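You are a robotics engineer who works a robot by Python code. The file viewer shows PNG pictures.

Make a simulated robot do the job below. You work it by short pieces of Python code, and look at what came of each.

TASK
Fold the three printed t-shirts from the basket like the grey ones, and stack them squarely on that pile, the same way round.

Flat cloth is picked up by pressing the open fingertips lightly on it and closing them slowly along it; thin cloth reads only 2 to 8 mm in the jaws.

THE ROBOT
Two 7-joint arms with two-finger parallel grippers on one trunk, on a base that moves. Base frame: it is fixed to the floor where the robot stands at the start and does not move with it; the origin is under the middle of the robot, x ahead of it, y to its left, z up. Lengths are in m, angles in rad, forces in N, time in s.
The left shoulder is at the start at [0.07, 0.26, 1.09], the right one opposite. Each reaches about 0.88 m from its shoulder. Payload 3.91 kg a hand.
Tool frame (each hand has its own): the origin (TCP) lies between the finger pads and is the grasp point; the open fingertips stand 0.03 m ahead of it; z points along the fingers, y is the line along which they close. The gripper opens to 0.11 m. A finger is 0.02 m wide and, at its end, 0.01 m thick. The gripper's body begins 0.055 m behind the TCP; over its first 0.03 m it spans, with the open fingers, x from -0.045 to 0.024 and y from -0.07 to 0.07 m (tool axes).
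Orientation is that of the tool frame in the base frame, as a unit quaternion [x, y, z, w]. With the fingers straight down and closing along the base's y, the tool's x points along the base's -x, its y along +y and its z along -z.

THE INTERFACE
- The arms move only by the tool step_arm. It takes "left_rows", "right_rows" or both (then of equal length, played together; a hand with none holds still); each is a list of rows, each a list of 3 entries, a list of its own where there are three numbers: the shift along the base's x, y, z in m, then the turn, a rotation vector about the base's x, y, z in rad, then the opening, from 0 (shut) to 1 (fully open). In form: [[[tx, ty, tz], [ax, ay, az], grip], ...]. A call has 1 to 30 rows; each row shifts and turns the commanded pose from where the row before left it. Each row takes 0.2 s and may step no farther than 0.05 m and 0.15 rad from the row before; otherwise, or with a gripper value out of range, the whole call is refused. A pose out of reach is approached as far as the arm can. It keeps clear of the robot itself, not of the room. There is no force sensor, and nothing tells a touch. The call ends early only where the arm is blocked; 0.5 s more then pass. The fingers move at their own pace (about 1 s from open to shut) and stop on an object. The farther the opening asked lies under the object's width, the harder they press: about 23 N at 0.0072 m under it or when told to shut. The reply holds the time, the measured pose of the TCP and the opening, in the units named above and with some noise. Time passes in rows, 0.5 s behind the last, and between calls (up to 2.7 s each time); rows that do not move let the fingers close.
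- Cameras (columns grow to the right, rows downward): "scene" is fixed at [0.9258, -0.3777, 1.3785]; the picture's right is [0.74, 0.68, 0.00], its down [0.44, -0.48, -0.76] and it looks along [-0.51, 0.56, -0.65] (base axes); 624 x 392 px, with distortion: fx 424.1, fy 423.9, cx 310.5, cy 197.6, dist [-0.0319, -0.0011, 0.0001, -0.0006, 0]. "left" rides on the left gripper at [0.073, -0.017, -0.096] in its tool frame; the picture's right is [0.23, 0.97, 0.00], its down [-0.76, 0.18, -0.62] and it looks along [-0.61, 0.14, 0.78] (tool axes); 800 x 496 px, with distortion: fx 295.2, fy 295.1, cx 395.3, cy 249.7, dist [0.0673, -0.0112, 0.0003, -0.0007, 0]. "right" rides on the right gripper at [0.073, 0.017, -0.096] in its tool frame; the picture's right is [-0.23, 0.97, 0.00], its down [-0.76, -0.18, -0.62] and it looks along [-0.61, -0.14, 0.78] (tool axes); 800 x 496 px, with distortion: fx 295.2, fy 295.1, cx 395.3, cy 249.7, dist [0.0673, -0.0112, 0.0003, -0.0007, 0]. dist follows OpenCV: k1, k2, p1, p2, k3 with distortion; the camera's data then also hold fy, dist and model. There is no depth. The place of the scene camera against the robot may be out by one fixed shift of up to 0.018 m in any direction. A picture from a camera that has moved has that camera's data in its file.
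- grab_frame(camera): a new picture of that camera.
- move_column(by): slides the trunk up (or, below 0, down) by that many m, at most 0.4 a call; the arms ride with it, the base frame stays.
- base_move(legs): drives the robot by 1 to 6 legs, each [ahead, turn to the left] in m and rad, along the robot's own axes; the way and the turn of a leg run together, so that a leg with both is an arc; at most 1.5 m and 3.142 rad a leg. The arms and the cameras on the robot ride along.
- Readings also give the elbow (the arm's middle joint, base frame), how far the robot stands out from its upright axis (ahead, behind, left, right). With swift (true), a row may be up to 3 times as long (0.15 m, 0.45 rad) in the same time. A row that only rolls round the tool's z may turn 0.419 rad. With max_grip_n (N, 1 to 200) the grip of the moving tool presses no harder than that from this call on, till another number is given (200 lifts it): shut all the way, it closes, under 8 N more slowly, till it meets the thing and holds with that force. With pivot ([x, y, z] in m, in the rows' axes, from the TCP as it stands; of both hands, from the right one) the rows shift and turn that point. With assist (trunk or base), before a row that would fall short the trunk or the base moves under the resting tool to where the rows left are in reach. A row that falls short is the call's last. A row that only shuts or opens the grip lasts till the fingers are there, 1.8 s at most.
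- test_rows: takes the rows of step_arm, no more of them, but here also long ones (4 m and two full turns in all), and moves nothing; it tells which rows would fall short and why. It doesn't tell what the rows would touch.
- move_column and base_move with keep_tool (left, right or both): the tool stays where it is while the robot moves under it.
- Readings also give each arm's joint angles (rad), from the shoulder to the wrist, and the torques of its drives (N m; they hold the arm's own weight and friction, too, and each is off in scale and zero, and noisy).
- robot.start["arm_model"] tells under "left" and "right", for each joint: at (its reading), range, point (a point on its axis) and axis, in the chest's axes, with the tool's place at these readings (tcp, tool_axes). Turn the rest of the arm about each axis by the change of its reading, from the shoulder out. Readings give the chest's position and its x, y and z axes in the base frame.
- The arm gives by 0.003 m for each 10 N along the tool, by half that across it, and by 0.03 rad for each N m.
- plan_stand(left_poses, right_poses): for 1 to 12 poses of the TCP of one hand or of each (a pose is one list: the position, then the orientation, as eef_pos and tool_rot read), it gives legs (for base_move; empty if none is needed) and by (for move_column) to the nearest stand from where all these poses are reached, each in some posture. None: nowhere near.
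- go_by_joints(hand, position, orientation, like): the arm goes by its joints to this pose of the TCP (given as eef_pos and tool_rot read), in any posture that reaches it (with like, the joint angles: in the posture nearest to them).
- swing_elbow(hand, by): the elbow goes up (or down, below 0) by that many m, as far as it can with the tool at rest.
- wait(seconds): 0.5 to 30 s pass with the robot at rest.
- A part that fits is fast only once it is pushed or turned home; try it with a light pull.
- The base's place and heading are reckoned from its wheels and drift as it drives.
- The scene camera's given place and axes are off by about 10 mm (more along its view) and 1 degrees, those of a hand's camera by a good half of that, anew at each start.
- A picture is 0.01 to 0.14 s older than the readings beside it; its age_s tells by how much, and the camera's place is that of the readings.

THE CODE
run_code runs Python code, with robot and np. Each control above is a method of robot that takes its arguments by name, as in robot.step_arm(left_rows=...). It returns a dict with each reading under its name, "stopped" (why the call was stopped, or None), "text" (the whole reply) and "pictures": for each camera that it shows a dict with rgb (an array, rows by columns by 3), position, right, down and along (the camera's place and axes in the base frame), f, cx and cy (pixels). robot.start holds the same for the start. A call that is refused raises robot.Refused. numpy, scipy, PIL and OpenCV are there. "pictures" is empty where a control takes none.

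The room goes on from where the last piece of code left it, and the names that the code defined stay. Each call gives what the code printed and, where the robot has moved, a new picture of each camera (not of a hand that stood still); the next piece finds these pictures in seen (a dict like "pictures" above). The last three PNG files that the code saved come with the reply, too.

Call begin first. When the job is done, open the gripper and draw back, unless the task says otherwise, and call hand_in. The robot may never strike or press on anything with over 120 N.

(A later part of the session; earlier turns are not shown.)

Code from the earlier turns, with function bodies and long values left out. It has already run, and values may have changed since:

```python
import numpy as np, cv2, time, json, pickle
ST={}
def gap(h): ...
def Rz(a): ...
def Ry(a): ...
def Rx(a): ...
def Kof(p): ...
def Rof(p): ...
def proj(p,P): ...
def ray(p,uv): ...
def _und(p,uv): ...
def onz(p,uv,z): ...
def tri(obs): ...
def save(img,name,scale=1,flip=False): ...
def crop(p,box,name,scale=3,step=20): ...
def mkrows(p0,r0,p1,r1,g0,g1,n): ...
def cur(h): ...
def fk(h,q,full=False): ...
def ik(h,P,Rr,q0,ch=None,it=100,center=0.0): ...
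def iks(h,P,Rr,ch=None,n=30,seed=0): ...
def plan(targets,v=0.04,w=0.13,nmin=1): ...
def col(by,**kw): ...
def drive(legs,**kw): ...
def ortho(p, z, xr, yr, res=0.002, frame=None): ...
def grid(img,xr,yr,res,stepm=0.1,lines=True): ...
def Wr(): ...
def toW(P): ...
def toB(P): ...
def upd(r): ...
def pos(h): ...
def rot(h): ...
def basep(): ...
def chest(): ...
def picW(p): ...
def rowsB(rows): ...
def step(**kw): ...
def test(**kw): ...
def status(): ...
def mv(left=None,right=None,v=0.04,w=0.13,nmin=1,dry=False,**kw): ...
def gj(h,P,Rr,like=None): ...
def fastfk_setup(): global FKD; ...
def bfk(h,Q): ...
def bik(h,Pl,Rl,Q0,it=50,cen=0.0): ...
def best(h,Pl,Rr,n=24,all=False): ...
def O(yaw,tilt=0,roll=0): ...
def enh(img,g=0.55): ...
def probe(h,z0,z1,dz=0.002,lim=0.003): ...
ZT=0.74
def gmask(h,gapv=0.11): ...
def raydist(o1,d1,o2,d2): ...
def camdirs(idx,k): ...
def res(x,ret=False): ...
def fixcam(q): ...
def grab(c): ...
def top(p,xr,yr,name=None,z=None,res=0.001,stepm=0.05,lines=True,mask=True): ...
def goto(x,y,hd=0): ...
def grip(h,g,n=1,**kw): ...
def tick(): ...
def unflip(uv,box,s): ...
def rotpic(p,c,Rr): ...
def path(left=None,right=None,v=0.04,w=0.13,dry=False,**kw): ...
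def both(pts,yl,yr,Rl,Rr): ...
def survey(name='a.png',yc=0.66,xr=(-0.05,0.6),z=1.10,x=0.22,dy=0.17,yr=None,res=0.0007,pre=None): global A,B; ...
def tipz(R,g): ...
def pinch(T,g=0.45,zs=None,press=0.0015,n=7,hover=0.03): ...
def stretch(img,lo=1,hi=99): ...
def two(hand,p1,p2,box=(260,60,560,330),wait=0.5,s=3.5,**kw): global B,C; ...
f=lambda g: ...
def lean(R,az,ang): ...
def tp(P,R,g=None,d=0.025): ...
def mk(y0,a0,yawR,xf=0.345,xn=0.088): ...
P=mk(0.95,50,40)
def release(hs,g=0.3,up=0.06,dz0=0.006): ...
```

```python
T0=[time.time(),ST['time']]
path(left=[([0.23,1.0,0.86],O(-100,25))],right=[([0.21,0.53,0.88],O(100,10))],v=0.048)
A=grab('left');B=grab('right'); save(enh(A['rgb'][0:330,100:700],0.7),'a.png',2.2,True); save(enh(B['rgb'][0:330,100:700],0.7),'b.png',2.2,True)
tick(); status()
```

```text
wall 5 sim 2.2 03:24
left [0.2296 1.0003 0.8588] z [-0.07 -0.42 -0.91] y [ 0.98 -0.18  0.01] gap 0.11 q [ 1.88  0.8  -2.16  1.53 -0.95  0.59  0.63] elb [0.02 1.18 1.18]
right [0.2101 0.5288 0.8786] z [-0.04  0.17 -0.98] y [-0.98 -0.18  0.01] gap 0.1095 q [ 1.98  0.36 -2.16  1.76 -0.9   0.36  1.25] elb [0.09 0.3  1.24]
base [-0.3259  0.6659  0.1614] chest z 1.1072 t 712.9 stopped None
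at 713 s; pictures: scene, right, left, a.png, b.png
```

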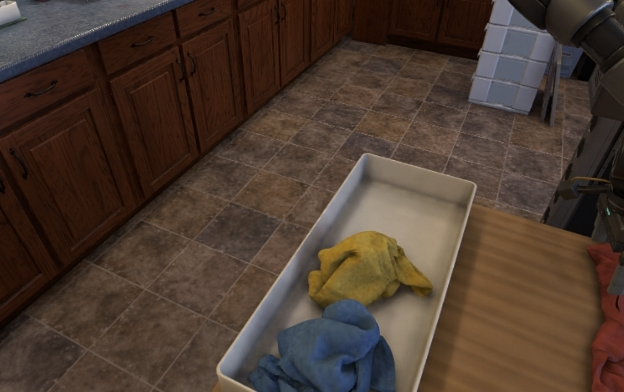

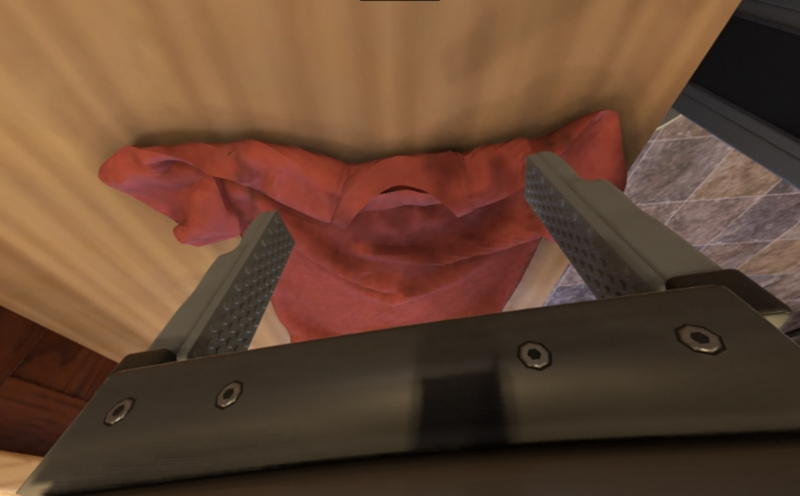

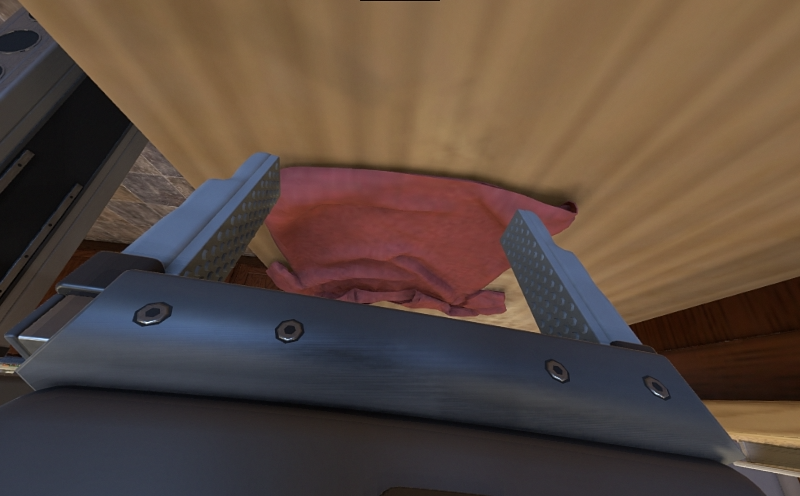

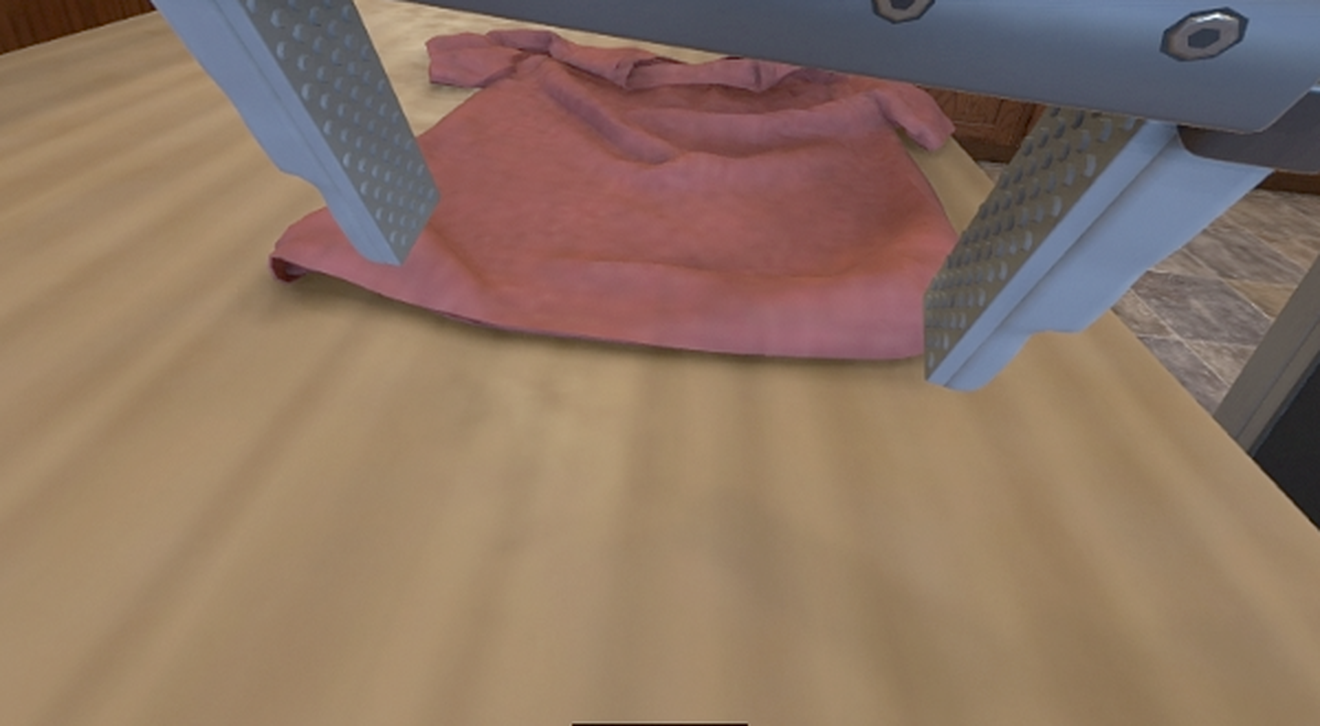

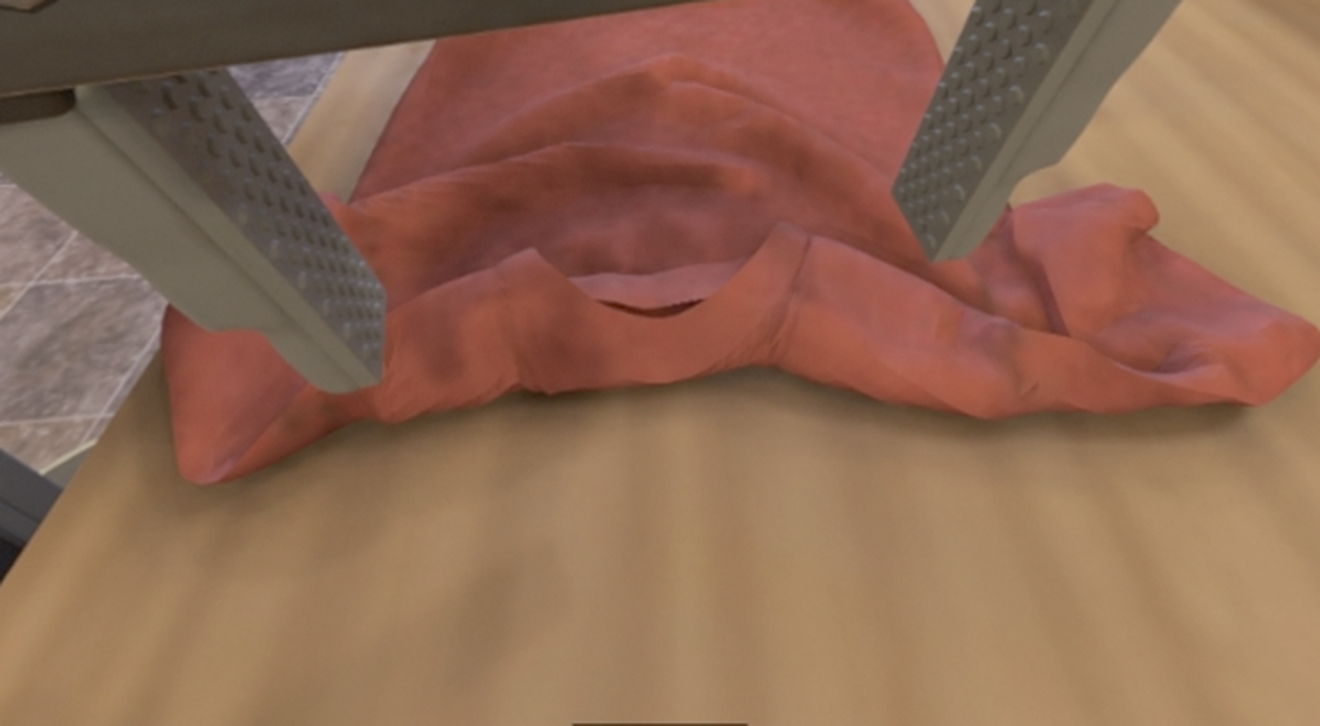

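```python
import inspect
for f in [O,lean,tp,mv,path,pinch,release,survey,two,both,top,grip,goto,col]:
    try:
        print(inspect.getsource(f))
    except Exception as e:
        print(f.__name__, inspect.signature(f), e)
print(status())
```

```text
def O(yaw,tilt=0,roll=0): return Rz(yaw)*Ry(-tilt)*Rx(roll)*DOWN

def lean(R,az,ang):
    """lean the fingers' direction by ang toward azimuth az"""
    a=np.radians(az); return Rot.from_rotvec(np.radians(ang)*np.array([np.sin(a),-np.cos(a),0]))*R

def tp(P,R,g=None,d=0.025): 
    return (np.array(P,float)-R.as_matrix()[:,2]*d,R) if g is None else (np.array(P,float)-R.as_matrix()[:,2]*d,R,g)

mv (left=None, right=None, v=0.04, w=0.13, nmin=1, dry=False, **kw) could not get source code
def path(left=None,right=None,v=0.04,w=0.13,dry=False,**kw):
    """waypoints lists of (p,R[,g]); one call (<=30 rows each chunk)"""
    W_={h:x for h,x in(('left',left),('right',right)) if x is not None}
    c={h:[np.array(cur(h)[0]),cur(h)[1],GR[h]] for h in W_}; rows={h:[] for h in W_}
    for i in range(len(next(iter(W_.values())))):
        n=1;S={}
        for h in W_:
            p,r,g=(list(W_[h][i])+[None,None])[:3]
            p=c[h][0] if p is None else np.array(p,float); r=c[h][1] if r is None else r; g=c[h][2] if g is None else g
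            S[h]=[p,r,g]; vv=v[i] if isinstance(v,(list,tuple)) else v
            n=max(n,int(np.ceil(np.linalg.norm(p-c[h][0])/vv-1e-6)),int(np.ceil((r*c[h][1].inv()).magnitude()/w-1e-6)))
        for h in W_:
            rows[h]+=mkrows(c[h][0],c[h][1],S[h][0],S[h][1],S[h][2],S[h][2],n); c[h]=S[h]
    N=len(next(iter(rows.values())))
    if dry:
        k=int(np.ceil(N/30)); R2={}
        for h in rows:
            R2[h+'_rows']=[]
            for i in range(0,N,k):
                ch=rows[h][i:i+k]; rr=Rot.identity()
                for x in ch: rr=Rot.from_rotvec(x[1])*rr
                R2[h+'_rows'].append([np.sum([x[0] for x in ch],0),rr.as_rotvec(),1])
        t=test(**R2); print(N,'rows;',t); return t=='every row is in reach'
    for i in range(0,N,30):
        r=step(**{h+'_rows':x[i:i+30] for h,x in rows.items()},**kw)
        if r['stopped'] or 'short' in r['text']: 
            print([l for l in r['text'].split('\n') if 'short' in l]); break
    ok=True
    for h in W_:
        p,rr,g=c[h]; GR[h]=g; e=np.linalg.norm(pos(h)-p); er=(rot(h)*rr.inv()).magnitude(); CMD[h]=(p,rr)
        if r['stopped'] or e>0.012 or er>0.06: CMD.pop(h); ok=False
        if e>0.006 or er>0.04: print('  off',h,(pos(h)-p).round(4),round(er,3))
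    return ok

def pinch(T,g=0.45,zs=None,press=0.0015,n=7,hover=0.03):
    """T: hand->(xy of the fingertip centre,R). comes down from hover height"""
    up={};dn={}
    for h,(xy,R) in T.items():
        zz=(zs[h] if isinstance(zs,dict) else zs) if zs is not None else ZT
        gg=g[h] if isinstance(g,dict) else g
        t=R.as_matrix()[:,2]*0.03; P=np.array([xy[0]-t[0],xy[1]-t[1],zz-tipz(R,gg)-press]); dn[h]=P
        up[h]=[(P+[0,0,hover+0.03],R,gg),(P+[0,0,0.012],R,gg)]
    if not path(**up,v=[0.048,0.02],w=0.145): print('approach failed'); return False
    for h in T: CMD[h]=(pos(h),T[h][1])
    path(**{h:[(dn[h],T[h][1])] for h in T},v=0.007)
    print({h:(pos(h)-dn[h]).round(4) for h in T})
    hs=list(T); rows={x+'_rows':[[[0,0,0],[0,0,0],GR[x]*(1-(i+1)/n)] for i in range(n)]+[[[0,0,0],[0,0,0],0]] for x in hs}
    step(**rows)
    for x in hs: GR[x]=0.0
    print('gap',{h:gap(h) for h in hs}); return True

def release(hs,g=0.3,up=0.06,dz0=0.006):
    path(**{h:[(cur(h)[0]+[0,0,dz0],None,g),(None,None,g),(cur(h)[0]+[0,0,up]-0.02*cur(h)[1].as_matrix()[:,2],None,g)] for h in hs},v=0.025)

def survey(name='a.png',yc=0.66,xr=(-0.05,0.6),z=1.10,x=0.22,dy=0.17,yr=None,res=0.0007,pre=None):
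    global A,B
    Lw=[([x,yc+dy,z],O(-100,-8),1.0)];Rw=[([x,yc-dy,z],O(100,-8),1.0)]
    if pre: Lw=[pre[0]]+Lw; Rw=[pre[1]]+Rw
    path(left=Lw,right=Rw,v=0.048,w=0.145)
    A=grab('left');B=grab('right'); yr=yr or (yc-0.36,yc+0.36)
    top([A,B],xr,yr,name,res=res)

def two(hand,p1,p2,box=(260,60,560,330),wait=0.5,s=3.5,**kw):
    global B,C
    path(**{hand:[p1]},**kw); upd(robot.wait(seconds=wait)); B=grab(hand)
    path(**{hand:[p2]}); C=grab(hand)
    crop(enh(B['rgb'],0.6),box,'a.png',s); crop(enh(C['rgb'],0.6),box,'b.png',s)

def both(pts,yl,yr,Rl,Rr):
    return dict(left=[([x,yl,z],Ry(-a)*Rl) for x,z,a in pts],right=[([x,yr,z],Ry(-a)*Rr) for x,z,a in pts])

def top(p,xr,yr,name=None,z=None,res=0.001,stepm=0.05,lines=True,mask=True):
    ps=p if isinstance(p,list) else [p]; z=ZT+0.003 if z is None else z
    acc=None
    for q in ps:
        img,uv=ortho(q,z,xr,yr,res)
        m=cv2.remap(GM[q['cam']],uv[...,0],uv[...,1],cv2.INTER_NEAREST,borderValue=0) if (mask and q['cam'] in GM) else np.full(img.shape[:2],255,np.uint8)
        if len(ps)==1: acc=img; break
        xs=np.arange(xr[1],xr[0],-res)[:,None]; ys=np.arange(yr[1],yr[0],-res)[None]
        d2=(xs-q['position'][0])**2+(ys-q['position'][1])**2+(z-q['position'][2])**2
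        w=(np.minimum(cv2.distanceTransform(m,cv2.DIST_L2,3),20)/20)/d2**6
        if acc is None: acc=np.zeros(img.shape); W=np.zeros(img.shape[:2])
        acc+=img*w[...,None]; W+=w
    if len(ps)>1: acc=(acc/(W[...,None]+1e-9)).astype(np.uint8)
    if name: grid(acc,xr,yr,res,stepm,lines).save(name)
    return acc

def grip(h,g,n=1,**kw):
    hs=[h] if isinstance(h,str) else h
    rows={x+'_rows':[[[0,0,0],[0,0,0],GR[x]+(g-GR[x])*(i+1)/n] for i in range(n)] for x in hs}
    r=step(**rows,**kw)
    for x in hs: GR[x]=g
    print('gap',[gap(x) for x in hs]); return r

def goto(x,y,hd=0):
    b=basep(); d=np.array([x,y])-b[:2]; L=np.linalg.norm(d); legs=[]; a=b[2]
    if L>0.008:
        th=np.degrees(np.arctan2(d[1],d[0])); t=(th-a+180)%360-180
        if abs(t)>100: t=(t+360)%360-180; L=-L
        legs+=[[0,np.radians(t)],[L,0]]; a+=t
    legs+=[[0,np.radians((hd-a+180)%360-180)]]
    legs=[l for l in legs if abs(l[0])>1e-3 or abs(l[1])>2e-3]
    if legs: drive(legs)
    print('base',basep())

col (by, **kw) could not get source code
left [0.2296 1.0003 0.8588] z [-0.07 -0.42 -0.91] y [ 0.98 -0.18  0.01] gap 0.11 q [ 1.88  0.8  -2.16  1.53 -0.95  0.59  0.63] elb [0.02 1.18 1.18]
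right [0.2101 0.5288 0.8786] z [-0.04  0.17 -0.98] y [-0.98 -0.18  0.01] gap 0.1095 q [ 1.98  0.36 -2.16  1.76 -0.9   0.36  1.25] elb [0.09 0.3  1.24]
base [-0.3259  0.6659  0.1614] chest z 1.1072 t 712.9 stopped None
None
at 713 s; pictures: none, as the robot has not moved
```

```python
survey('a.png',yc=0.72,xr=(-0.05,0.55),z=1.10,x=0.2,dy=0.15,yr=(0.42,1.02),res=0.0006)
print(status())
```

```text
left [0.2008 0.8703 1.0998] z [ 0.03  0.14 -0.99] y [ 0.98 -0.17  0.  ] gap 0.11 q [ 2.46  0.23 -2.24  1.66 -1.27  0.75  1.02] elb [-0.01  0.99  1.39]
right [0.2    0.5664 1.0999] z [ 0.02 -0.13 -0.99] y [-0.98 -0.17  0.01] gap 0.1095 q [ 2.43  0.03 -2.16  1.52 -1.27  0.84  1.14] elb [0.01 0.42 1.38]
base [-0.326   0.6659  0.1614] chest z 1.1097 t 715.3 stopped None
None
at 715 s; pictures: scene, right, left, a.png
```

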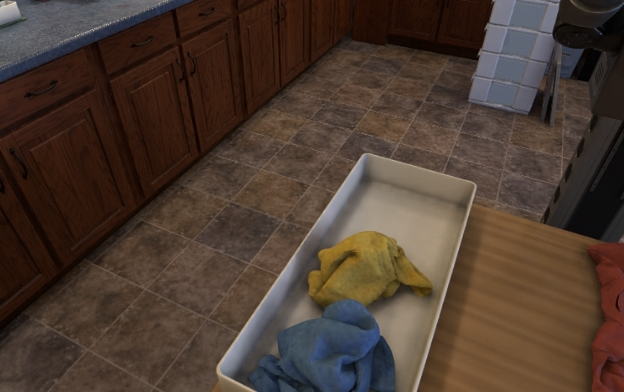

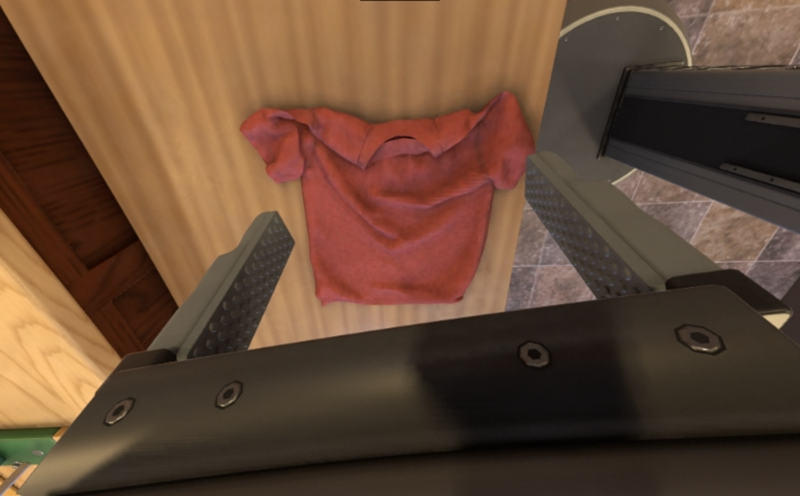

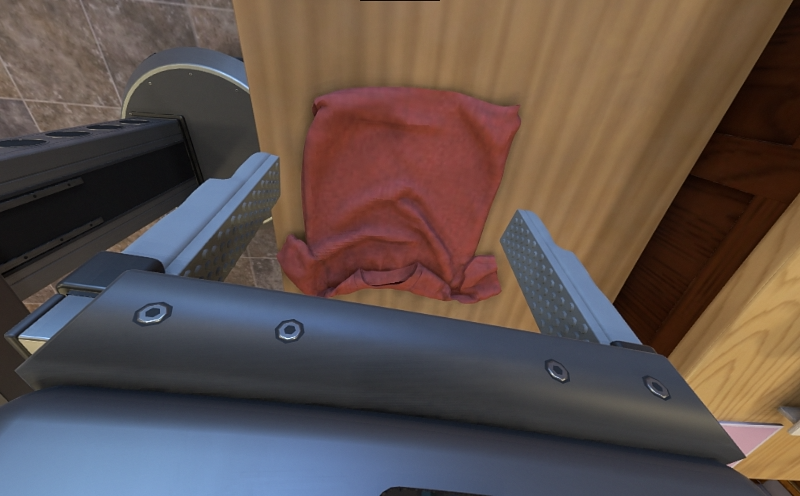

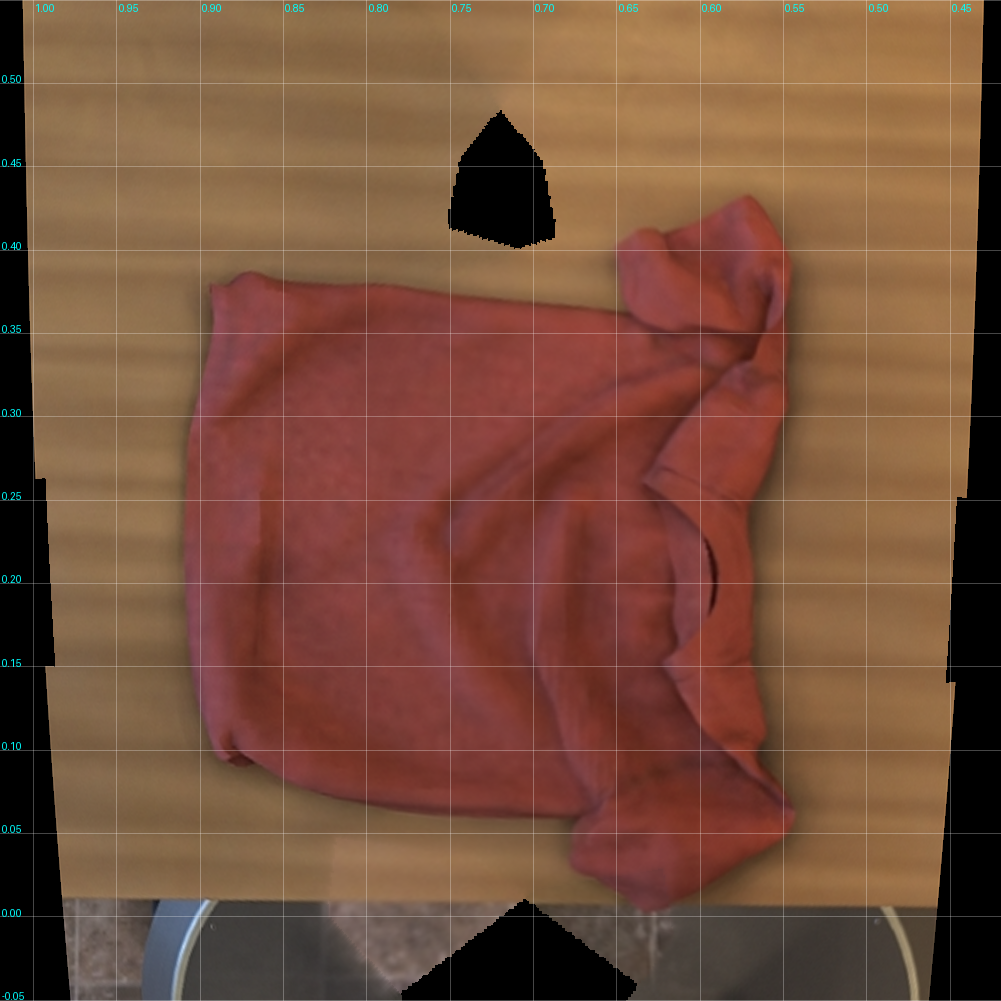

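```python
T0=[time.time(),ST['time']]
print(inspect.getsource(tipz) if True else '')
def at(xy,R,g,z):
    t=R.as_matrix()[:,2]*0.03
    return np.array([xy[0]-t[0],xy[1]-t[1],z-tipz(R,g)])
RL=O(-90,20); RR=O(90,0)
pl=at((0.215,0.865),RL,1.0,ZT+0.000); pr=at((0.205,0.745),RR,0.95,ZT+0.0045)
ok=path(left=[(pl+[0,0.02,0.06],RL,1.0),(pl+[0,0,0.015],RL,1.0)],right=[(pr+[0,-0.02,0.06],RR,0.95),(pr+[0,0,0.02],RR,0.95)],v=[0.045,0.02],dry=True)
print(pl,pr)
```

```text
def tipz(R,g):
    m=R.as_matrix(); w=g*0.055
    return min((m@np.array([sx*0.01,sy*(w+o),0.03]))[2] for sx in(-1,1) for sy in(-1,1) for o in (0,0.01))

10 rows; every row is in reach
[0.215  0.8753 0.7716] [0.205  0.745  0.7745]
at 715 s; pictures: scene
```

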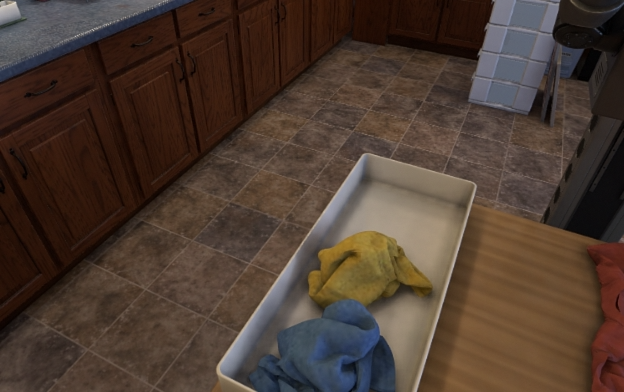

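```python
RL=O(-90,30)
pl=at((0.215,0.872),RL,1.0,ZT+0.000); pr=at((0.205,0.775),RR,0.95,ZT+0.0045)
ok=path(left=[(pl+[0,0.02,0.06],RL,1.0),(pl+[0,0,0.012],RL,1.0)],right=[(pr+[0,-0.03,0.06],RR,0.95),(pr+[0,0,0.02],RR,0.95)],v=[0.045,0.02])
if ok:
    path(left=[(pl,RL)],right=[(pr,RR)],v=0.007)
    path(right=[(pr+[0,-0.13,0],RR)],v=0.015)
    A=grab('left'); save(enh(A['rgb'],0.7),'a.png')
status(); tick()
```

```text
left [0.2155 0.8881 0.7722] z [ 0.   -0.5  -0.87] y [ 1. -0.  0.] gap 0.1099 q [ 1.66  0.71 -2.13  1.68 -0.62  0.31  1.01] elb [0.05 1.15 1.12]
right [0.2054 0.6425 0.7747] z [ 0.    0.01 -1.  ] y [-1. -0. -0.] gap 0.1044 q [ 1.7  -0.02 -2.09  1.46 -1.06  0.18  1.5 ] elb [0.13 0.44 1.14]
base [-0.3259  0.6659  0.1614] chest z 1.1103 t 722.0 stopped None
wall 33 sim 6.7 03:26
at 722 s; pictures: scene, right, left, a.png
```

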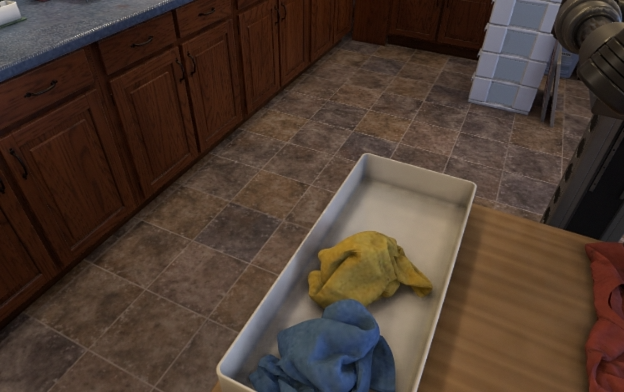

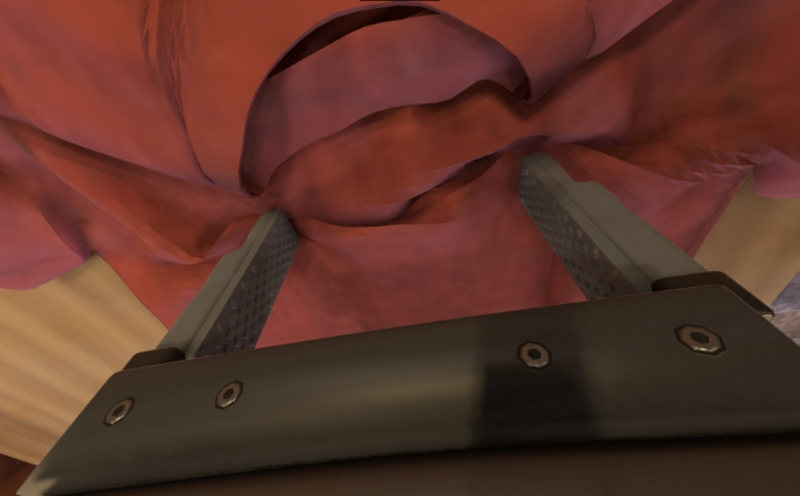

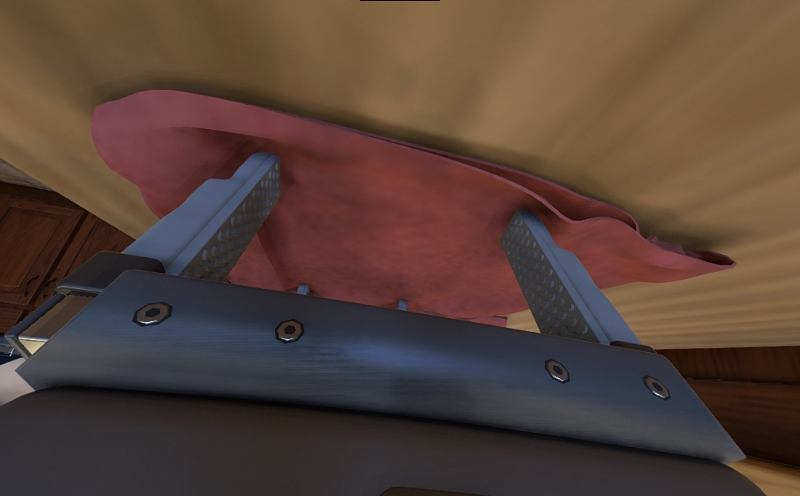

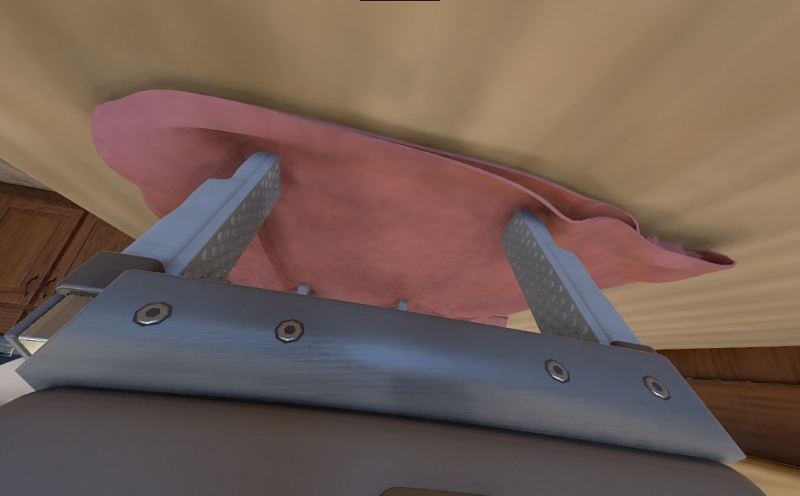

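```python
path(right=[(pr+[0,-0.20,0],RR)],v=0.015)
B=grab('right'); save(enh(B['rgb'],0.8),'a.png')
path(right=[(pr+[0,-0.26,0],RR)],v=0.015)
B=grab('right'); save(enh(B['rgb'],0.8),'b.png')
status(); tick()
```

```text
left [0.2155 0.8882 0.7722] z [ 0.   -0.5  -0.87] y [ 1. -0.  0.] gap 0.11 q [ 1.66  0.71 -2.13  1.68 -0.63  0.31  1.02] elb [0.05 1.15 1.12]
right [0.2049 0.5122 0.7737] z [-0.  0. -1.] y [-1.  0.  0.] gap 0.1044 q [ 1.76  0.28 -2.17  1.69 -1.01  0.12  1.4 ] elb [0.12 0.33 1.16]
base [-0.3259  0.6659  0.1614] chest z 1.107 t 725.6 stopped None
wall 30 sim 3.6 03:27
at 726 s; pictures: scene, right, a.png, b.png
```

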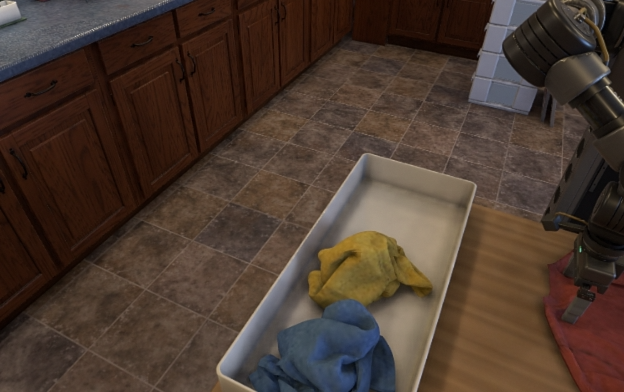

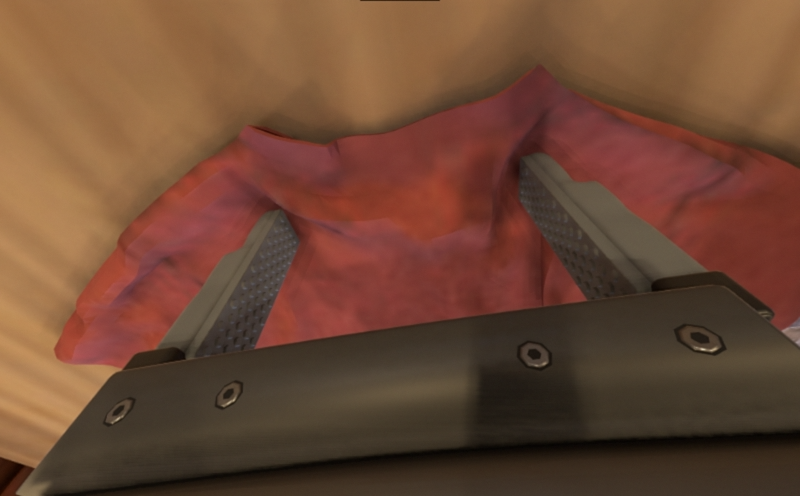

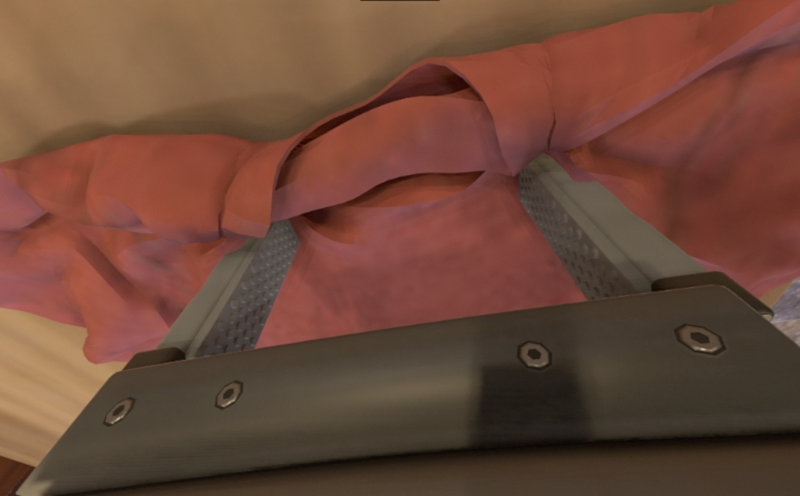

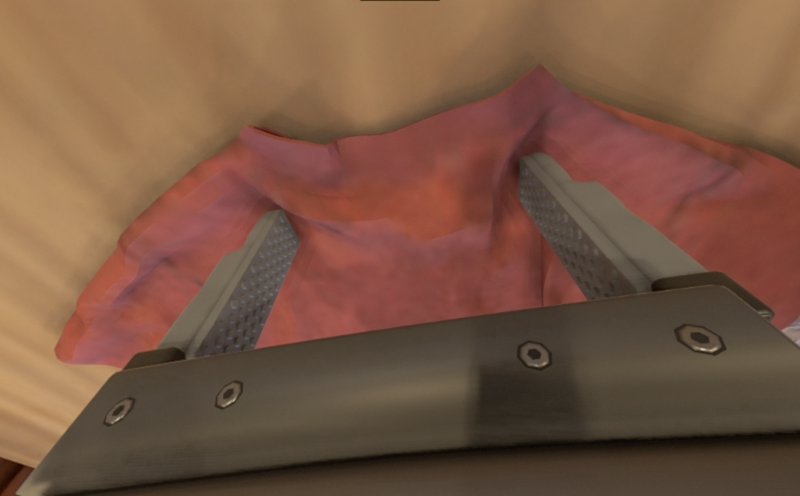

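```python
path(right=[(pr+[0,-0.32,0],RR),(pr+[0,-0.33,0.04],RR)],v=0.018)
path(left=[(pl+[0,0.005,0.03],RL)],v=0.015)
survey('a.png',yc=0.69,xr=(-0.05,0.55),z=1.10,x=0.2,dy=0.15,yr=(0.39,0.99),res=0.0006)
status(); tick()
```

```text
left [0.1994 0.8412 1.1001] z [ 0.03  0.14 -0.99] y [ 0.98 -0.18  0.  ] gap 0.11 q [ 2.46  0.17 -2.21  1.63 -1.26  0.78  1.06] elb [-0.    0.97  1.39]
right [0.2011 0.5373 1.0996] z [ 0.02 -0.13 -0.99] y [-0.98 -0.17  0.  ] gap 0.1097 q [ 2.45  0.09 -2.2   1.58 -1.23  0.82  1.13] elb [0.01 0.4  1.39]
base [-0.326   0.6659  0.1614] chest z 1.1087 t 731.0 stopped None
wall 23 sim 5.4 03:27
at 731 s; pictures: scene, right, left, a.png
```

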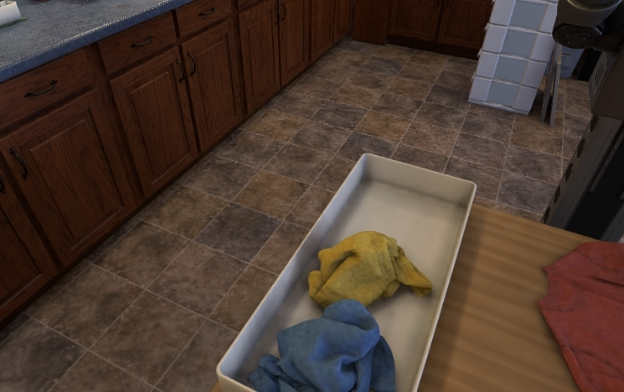

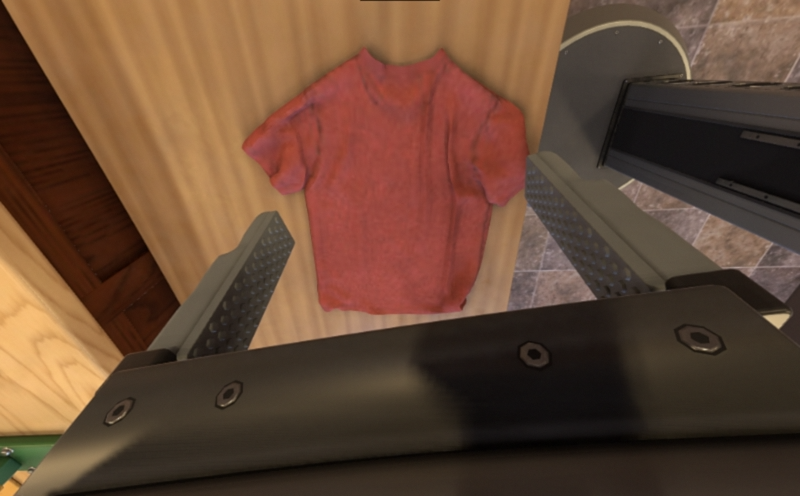

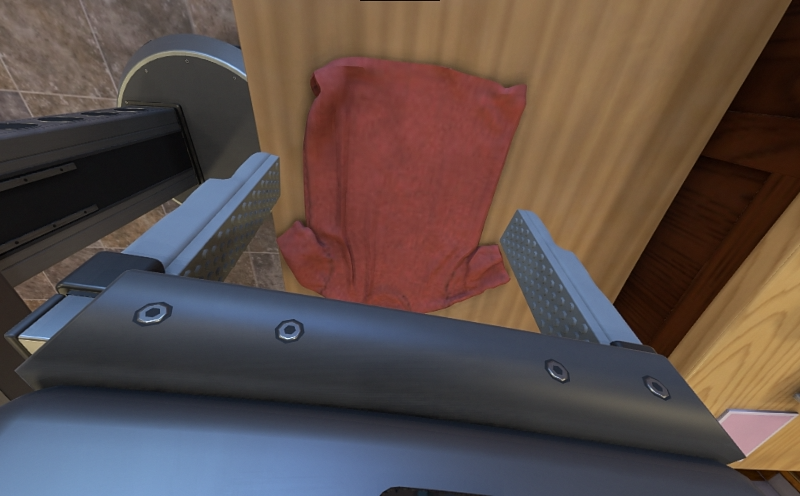

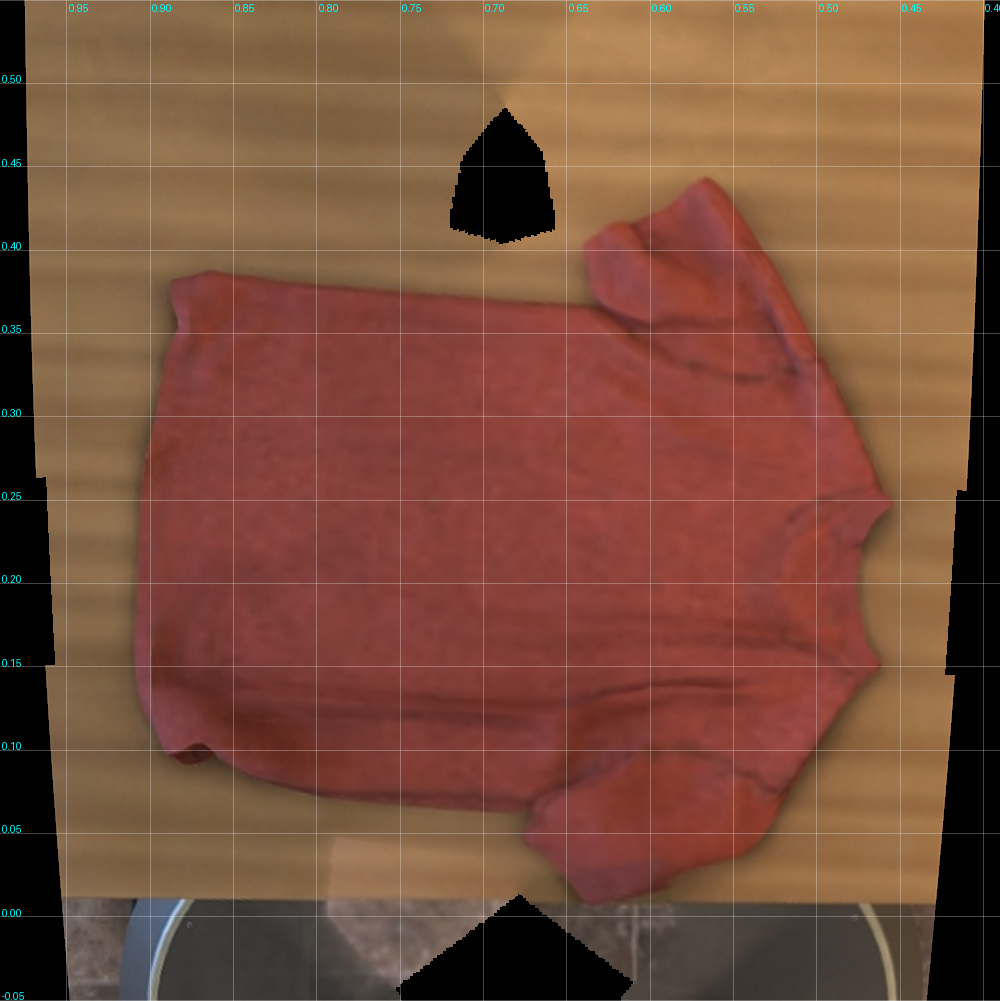

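```python
def pinch2(T,g=0.36,zs=None,press=0.0015,n=6,hover=0.03,dry=False):
    """T: hand->(xy where the closed tips end, R, az of the moving (outer) finger or None). The inner finger stays put while closing."""
    up={};dn={};sh={}
    for h,(xy,R,az) in T.items():
        zz=(zs[h] if isinstance(zs,dict) else zs) if zs is not None else ZT
        gg=g[h] if isinstance(g,dict) else g
        d=np.zeros(3) if az is None else np.array([np.cos(np.radians(az)),np.sin(np.radians(az)),0])*gg*0.055
        P=at(xy,R,gg,zz-press)+d; dn[h]=P; sh[h]=(at(xy,R,0,zz-press),gg)
        up[h]=[(P+[0,0,hover+0.03],R,gg),(P+[0,0,0.012],R,gg)]
    if dry: return up,dn
    if not path(**up,v=[0.048,0.02],w=0.145): print('approach failed'); return False
    path(**{h:[(dn[h],T[h][1])] for h in T},v=0.007)
    print({h:(pos(h)-dn[h]).round(4) for h in T})
    path(**{h:[(dn[h]+(sh[h][0]-dn[h])*(i+1)/n,None,sh[h][1]*(1-(i+1)/n)) for i in range(n)]+[(None,None,0.0)] for h in T})
    print('gap',{h:gap(h) for h in T}); return True
def arc(p0,p1,R,az,a1,hk=0.85,zend=0.012,n=8,z0=0.0,a0=0):
    p0=np.array(p0,float);p1=np.array(p1,float); r=np.linalg.norm(p1-p0)/2; out=[]
    for i in range(1,n+1):
        t=np.pi*i/n; xy=p0+(p1-p0)*(1-np.cos(t))/2; z=ZT+z0+hk*r*np.sin(t)+(zend-z0)*i/n
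        Ri=lean(R,az,a0+(a1-a0)*i/n); out.append((at(xy,Ri,0,z),Ri))
    return out
RL=O(-90,0);RR=O(90,0)
T={'left':((0.118,0.86),RL,180),'right':((0.058,0.585),RR,180)}
up,dn=pinch2(T,dry=True)
aL=arc((0.118,0.86),(0.18,0.86),RL,180,35,hk=1.1); aR=arc((0.058,0.585),(0.18,0.58),RR,180,35)
path(left=up['left']+aL,right=up['right']+aR,dry=True)
```

```text
18 rows; every row is in reach
at 731 s; pictures: scene
```

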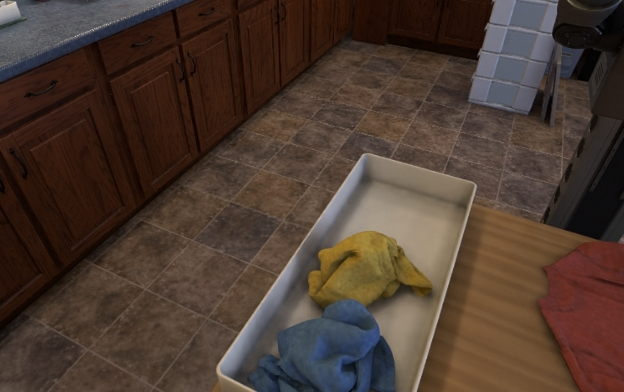

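```python
def sweep(h,R,p0,p1,g=0.95,z=0.0045,v=0.018,lift=0.04,dry=False):
    a=at(p0,R,g,ZT+z); b=at(p1,R,g,ZT+z)
    W1=[(a+[0,0,0.06],R,g),(a+[0,0,0.015],R,g),(a,R,g),(b,R,g),(b+[0,0,lift],R,g)]
    return path(**{h:W1},v=[0.048,0.025,0.008,v,0.025],w=0.145,dry=dry)
def hold(h,R,p0,g=1.0,z=0.0,dry=False):
    a=at(p0,R,g,ZT+z)
    return path(**{h:[(a+[0,0,0.06],R,g),(a+[0,0,0.012],R,g),(a,R,g)]},v=[0.048,0.025,0.007],w=0.145,dry=dry)
def up(hs,dz=0.05):
    path(**{h:[(cur(h)[0]+[0,0,dz],None)] for h in hs},v=0.025)
print(hold('right',O(90,25),(0.25,0.70),dry=True), sweep('left',O(-170,0),(0.18,0.83),(0.04,0.85),dry=True))
hold('right',O(90,25),(0.25,0.70)); sweep('left',O(-170,0),(0.18,0.825),(0.04,0.84),g=0.85)
up(['right'])
survey('a.png',yc=0.69,xr=(-0.05,0.55),z=1.10,x=0.2,dy=0.15,yr=(0.39,0.99),res=0.0006)
status(); tick()
```

```text
11 rows; every row is in reach
23 rows; every row is in reach
True True
left [0.1985 0.8383 1.0982] z [ 0.03  0.13 -0.99] y [ 0.98 -0.18  0.01] gap 0.11 q [ 2.44  0.18 -2.18  1.63 -1.29  0.76  1.06] elb [0.   0.97 1.38]
right [0.2011 0.54   1.0975] z [ 0.03 -0.14 -0.99] y [-0.99 -0.17 -0.  ] gap 0.1097 q [ 2.44  0.09 -2.18  1.57 -1.26  0.81  1.13] elb [0.01 0.4  1.39]
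base [-0.3259  0.6659  0.1614] chest z 1.109 t 743.2 stopped None
wall 98 sim 12.2 03:29
at 743 s; pictures: scene, a.png
```

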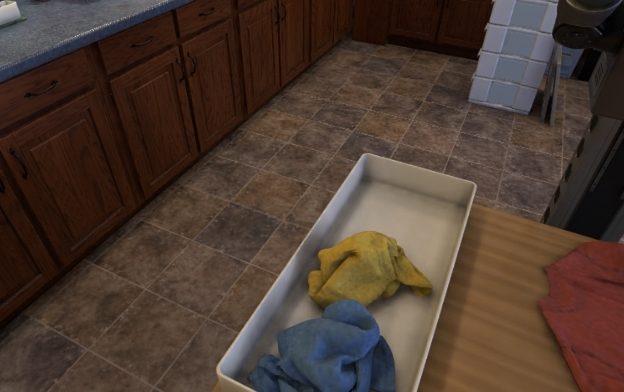

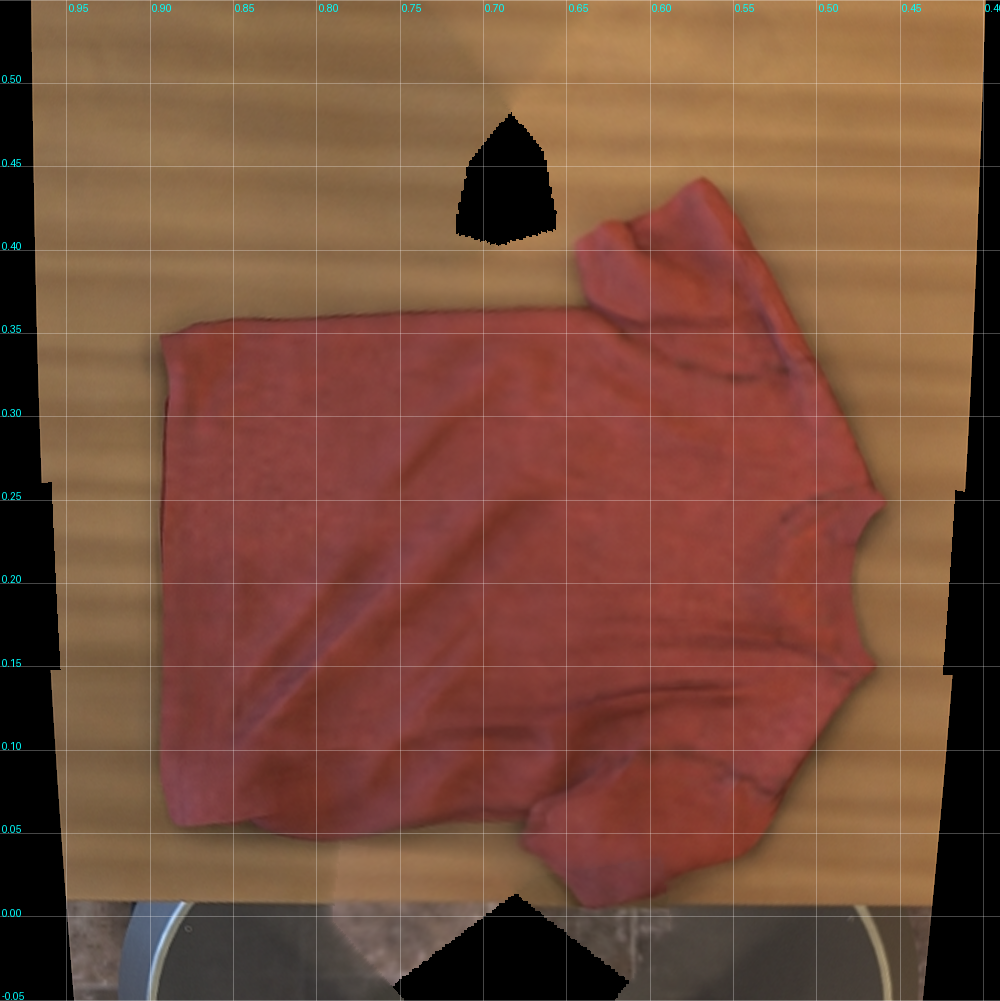

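```python
RL=O(-90,0);RR=O(90,0)
T={'left':((0.086,0.865),RL,180),'right':((0.060,0.59),RR,180)}
pinch2(T,g=0.33)
aL=arc((0.086,0.865),(0.150,0.869),RL,180,35,hk=1.2); aR=arc((0.060,0.59),(0.175,0.588),RR,180,35,hk=0.95)
path(left=aL[:4],right=aR[:4],v=0.02)
A=grab('left');B=grab('right'); save(A['rgb'],'a.png'); save(B['rgb'],'b.png')
path(left=aL[4:],right=aR[4:],v=0.02)
status(); tick()
```

```text
{'left': array([-0.0013, -0.0008,  0.0049]), 'right': array([ 0.0007, -0.0027,  0.0032])}
gap {'left': 0.0064, 'right': 0.0043}
left [0.1658 0.8697 0.7831] z [-0.57 -0.   -0.82] y [ 0.82  0.   -0.57] gap 0.0022 q [ 1.71  0.17 -2.35  1.29 -1.2   0.87  0.98] elb [0.12 0.97 1.14]
right [0.1939 0.5866 0.7807] z [-0.58 -0.   -0.82] y [-0.82 -0.    0.58] gap 0.0042 q [ 1.69 -0.16 -2.52  1.   -1.02  1.16  1.14] elb [0.12 0.49 1.13]
base [-0.3259  0.6659  0.1614] chest z 1.1095 t 754.4 stopped None
wall 86 sim 11.2 03:30
at 754 s; pictures: scene, right, left, a.png, b.png
```

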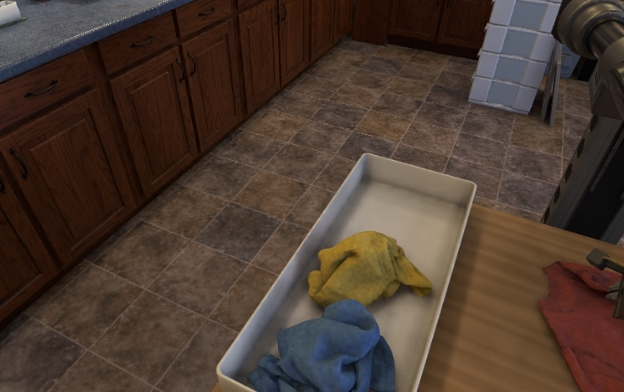

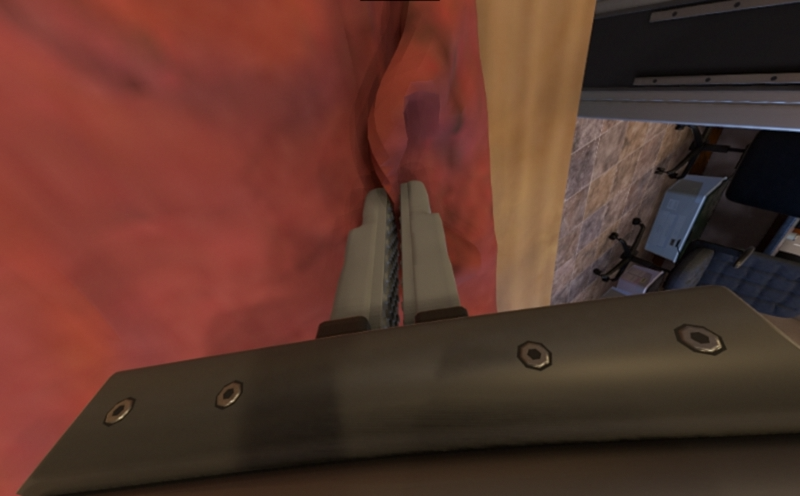

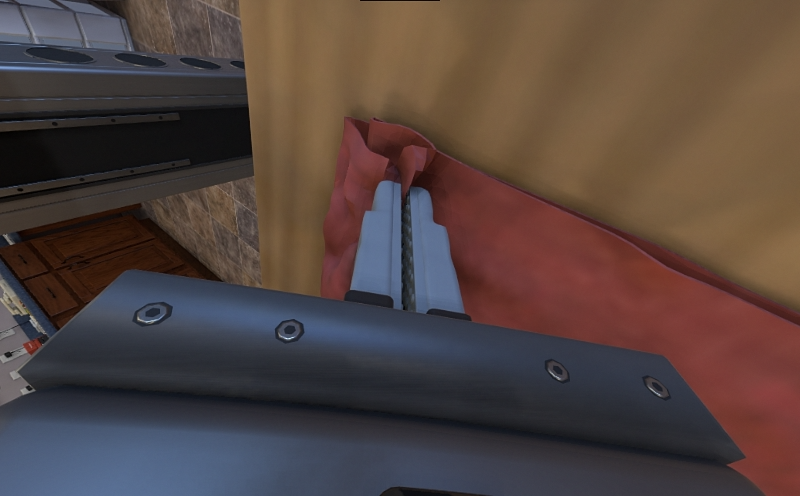

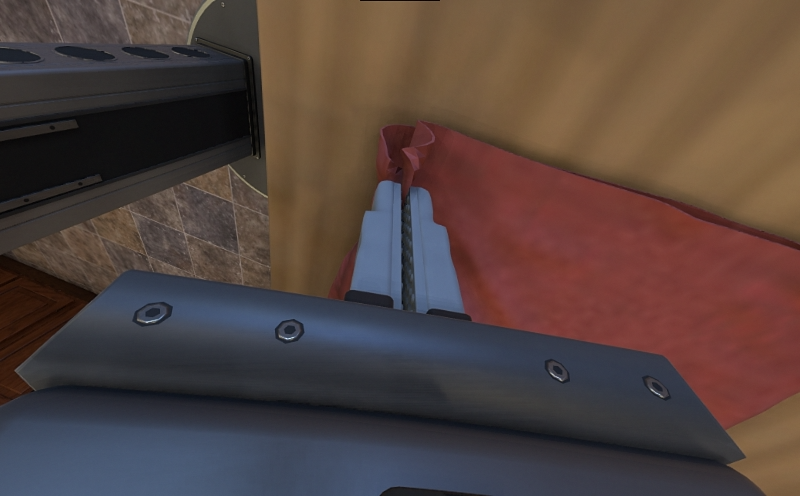

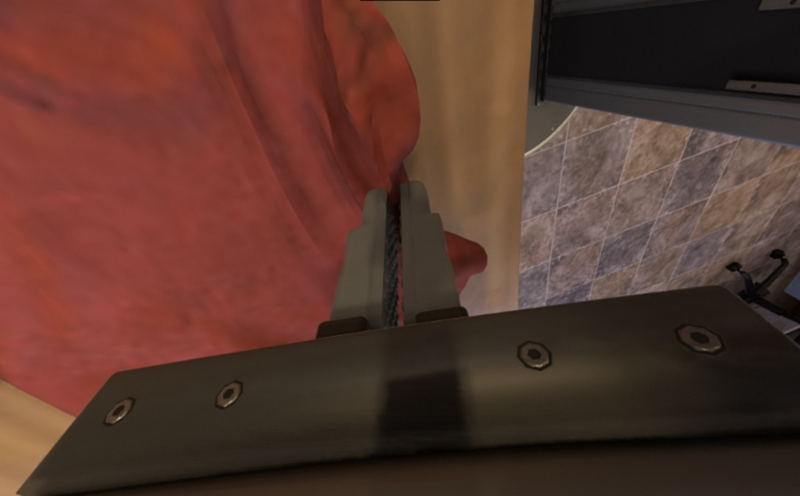

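```python
path(left=[(cur('left')[0]+[0.012,0,0.006],None,0.2),(cur('left')[0]+[0.035,0,0.02],None,0.2),(cur('left')[0]+[0.05,0,0.07],None,0.2)],
     right=[(cur('right')[0]+[0.006,0,0.006],None,0.2),(cur('right')[0]+[0.03,0,0.02],None,0.2),(cur('right')[0]+[0.05,0,0.07],None,0.2)],v=0.015)
survey('a.png',yc=0.69,xr=(-0.05,0.55),z=1.10,x=0.2,dy=0.15,yr=(0.39,0.99),res=0.0006)
status(); tick()
```

```text
['right hand out of reach, approached as far as the arm can: row 2 (row 2: joint 3 at its end (1 is at the shoulder); short by 0.006 m and 0.0 rad)']
  off left [-0.0274 -0.0004 -0.0565] 0.006
  off right [-0.0355 -0.0025 -0.061 ] 0.005
left [0.2011 0.84   1.0978] z [ 0.02  0.14 -0.99] y [ 0.98 -0.18 -0.  ] gap 0.1102 q [ 2.45  0.17 -2.22  1.62 -1.26  0.78  1.05] elb [0.   0.97 1.39]
right [0.2013 0.5416 1.0997] z [ 0.02 -0.14 -0.99] y [-0.98 -0.17 -0.  ] gap 0.11 q [ 2.43  0.09 -2.16  1.56 -1.28  0.8   1.11] elb [0.01 0.4  1.39]
base [-0.3259  0.6659  0.1614] chest z 1.109 t 757.7 stopped None
wall 28 sim 3.3 03:31
at 758 s; pictures: scene, right, left, a.png
```

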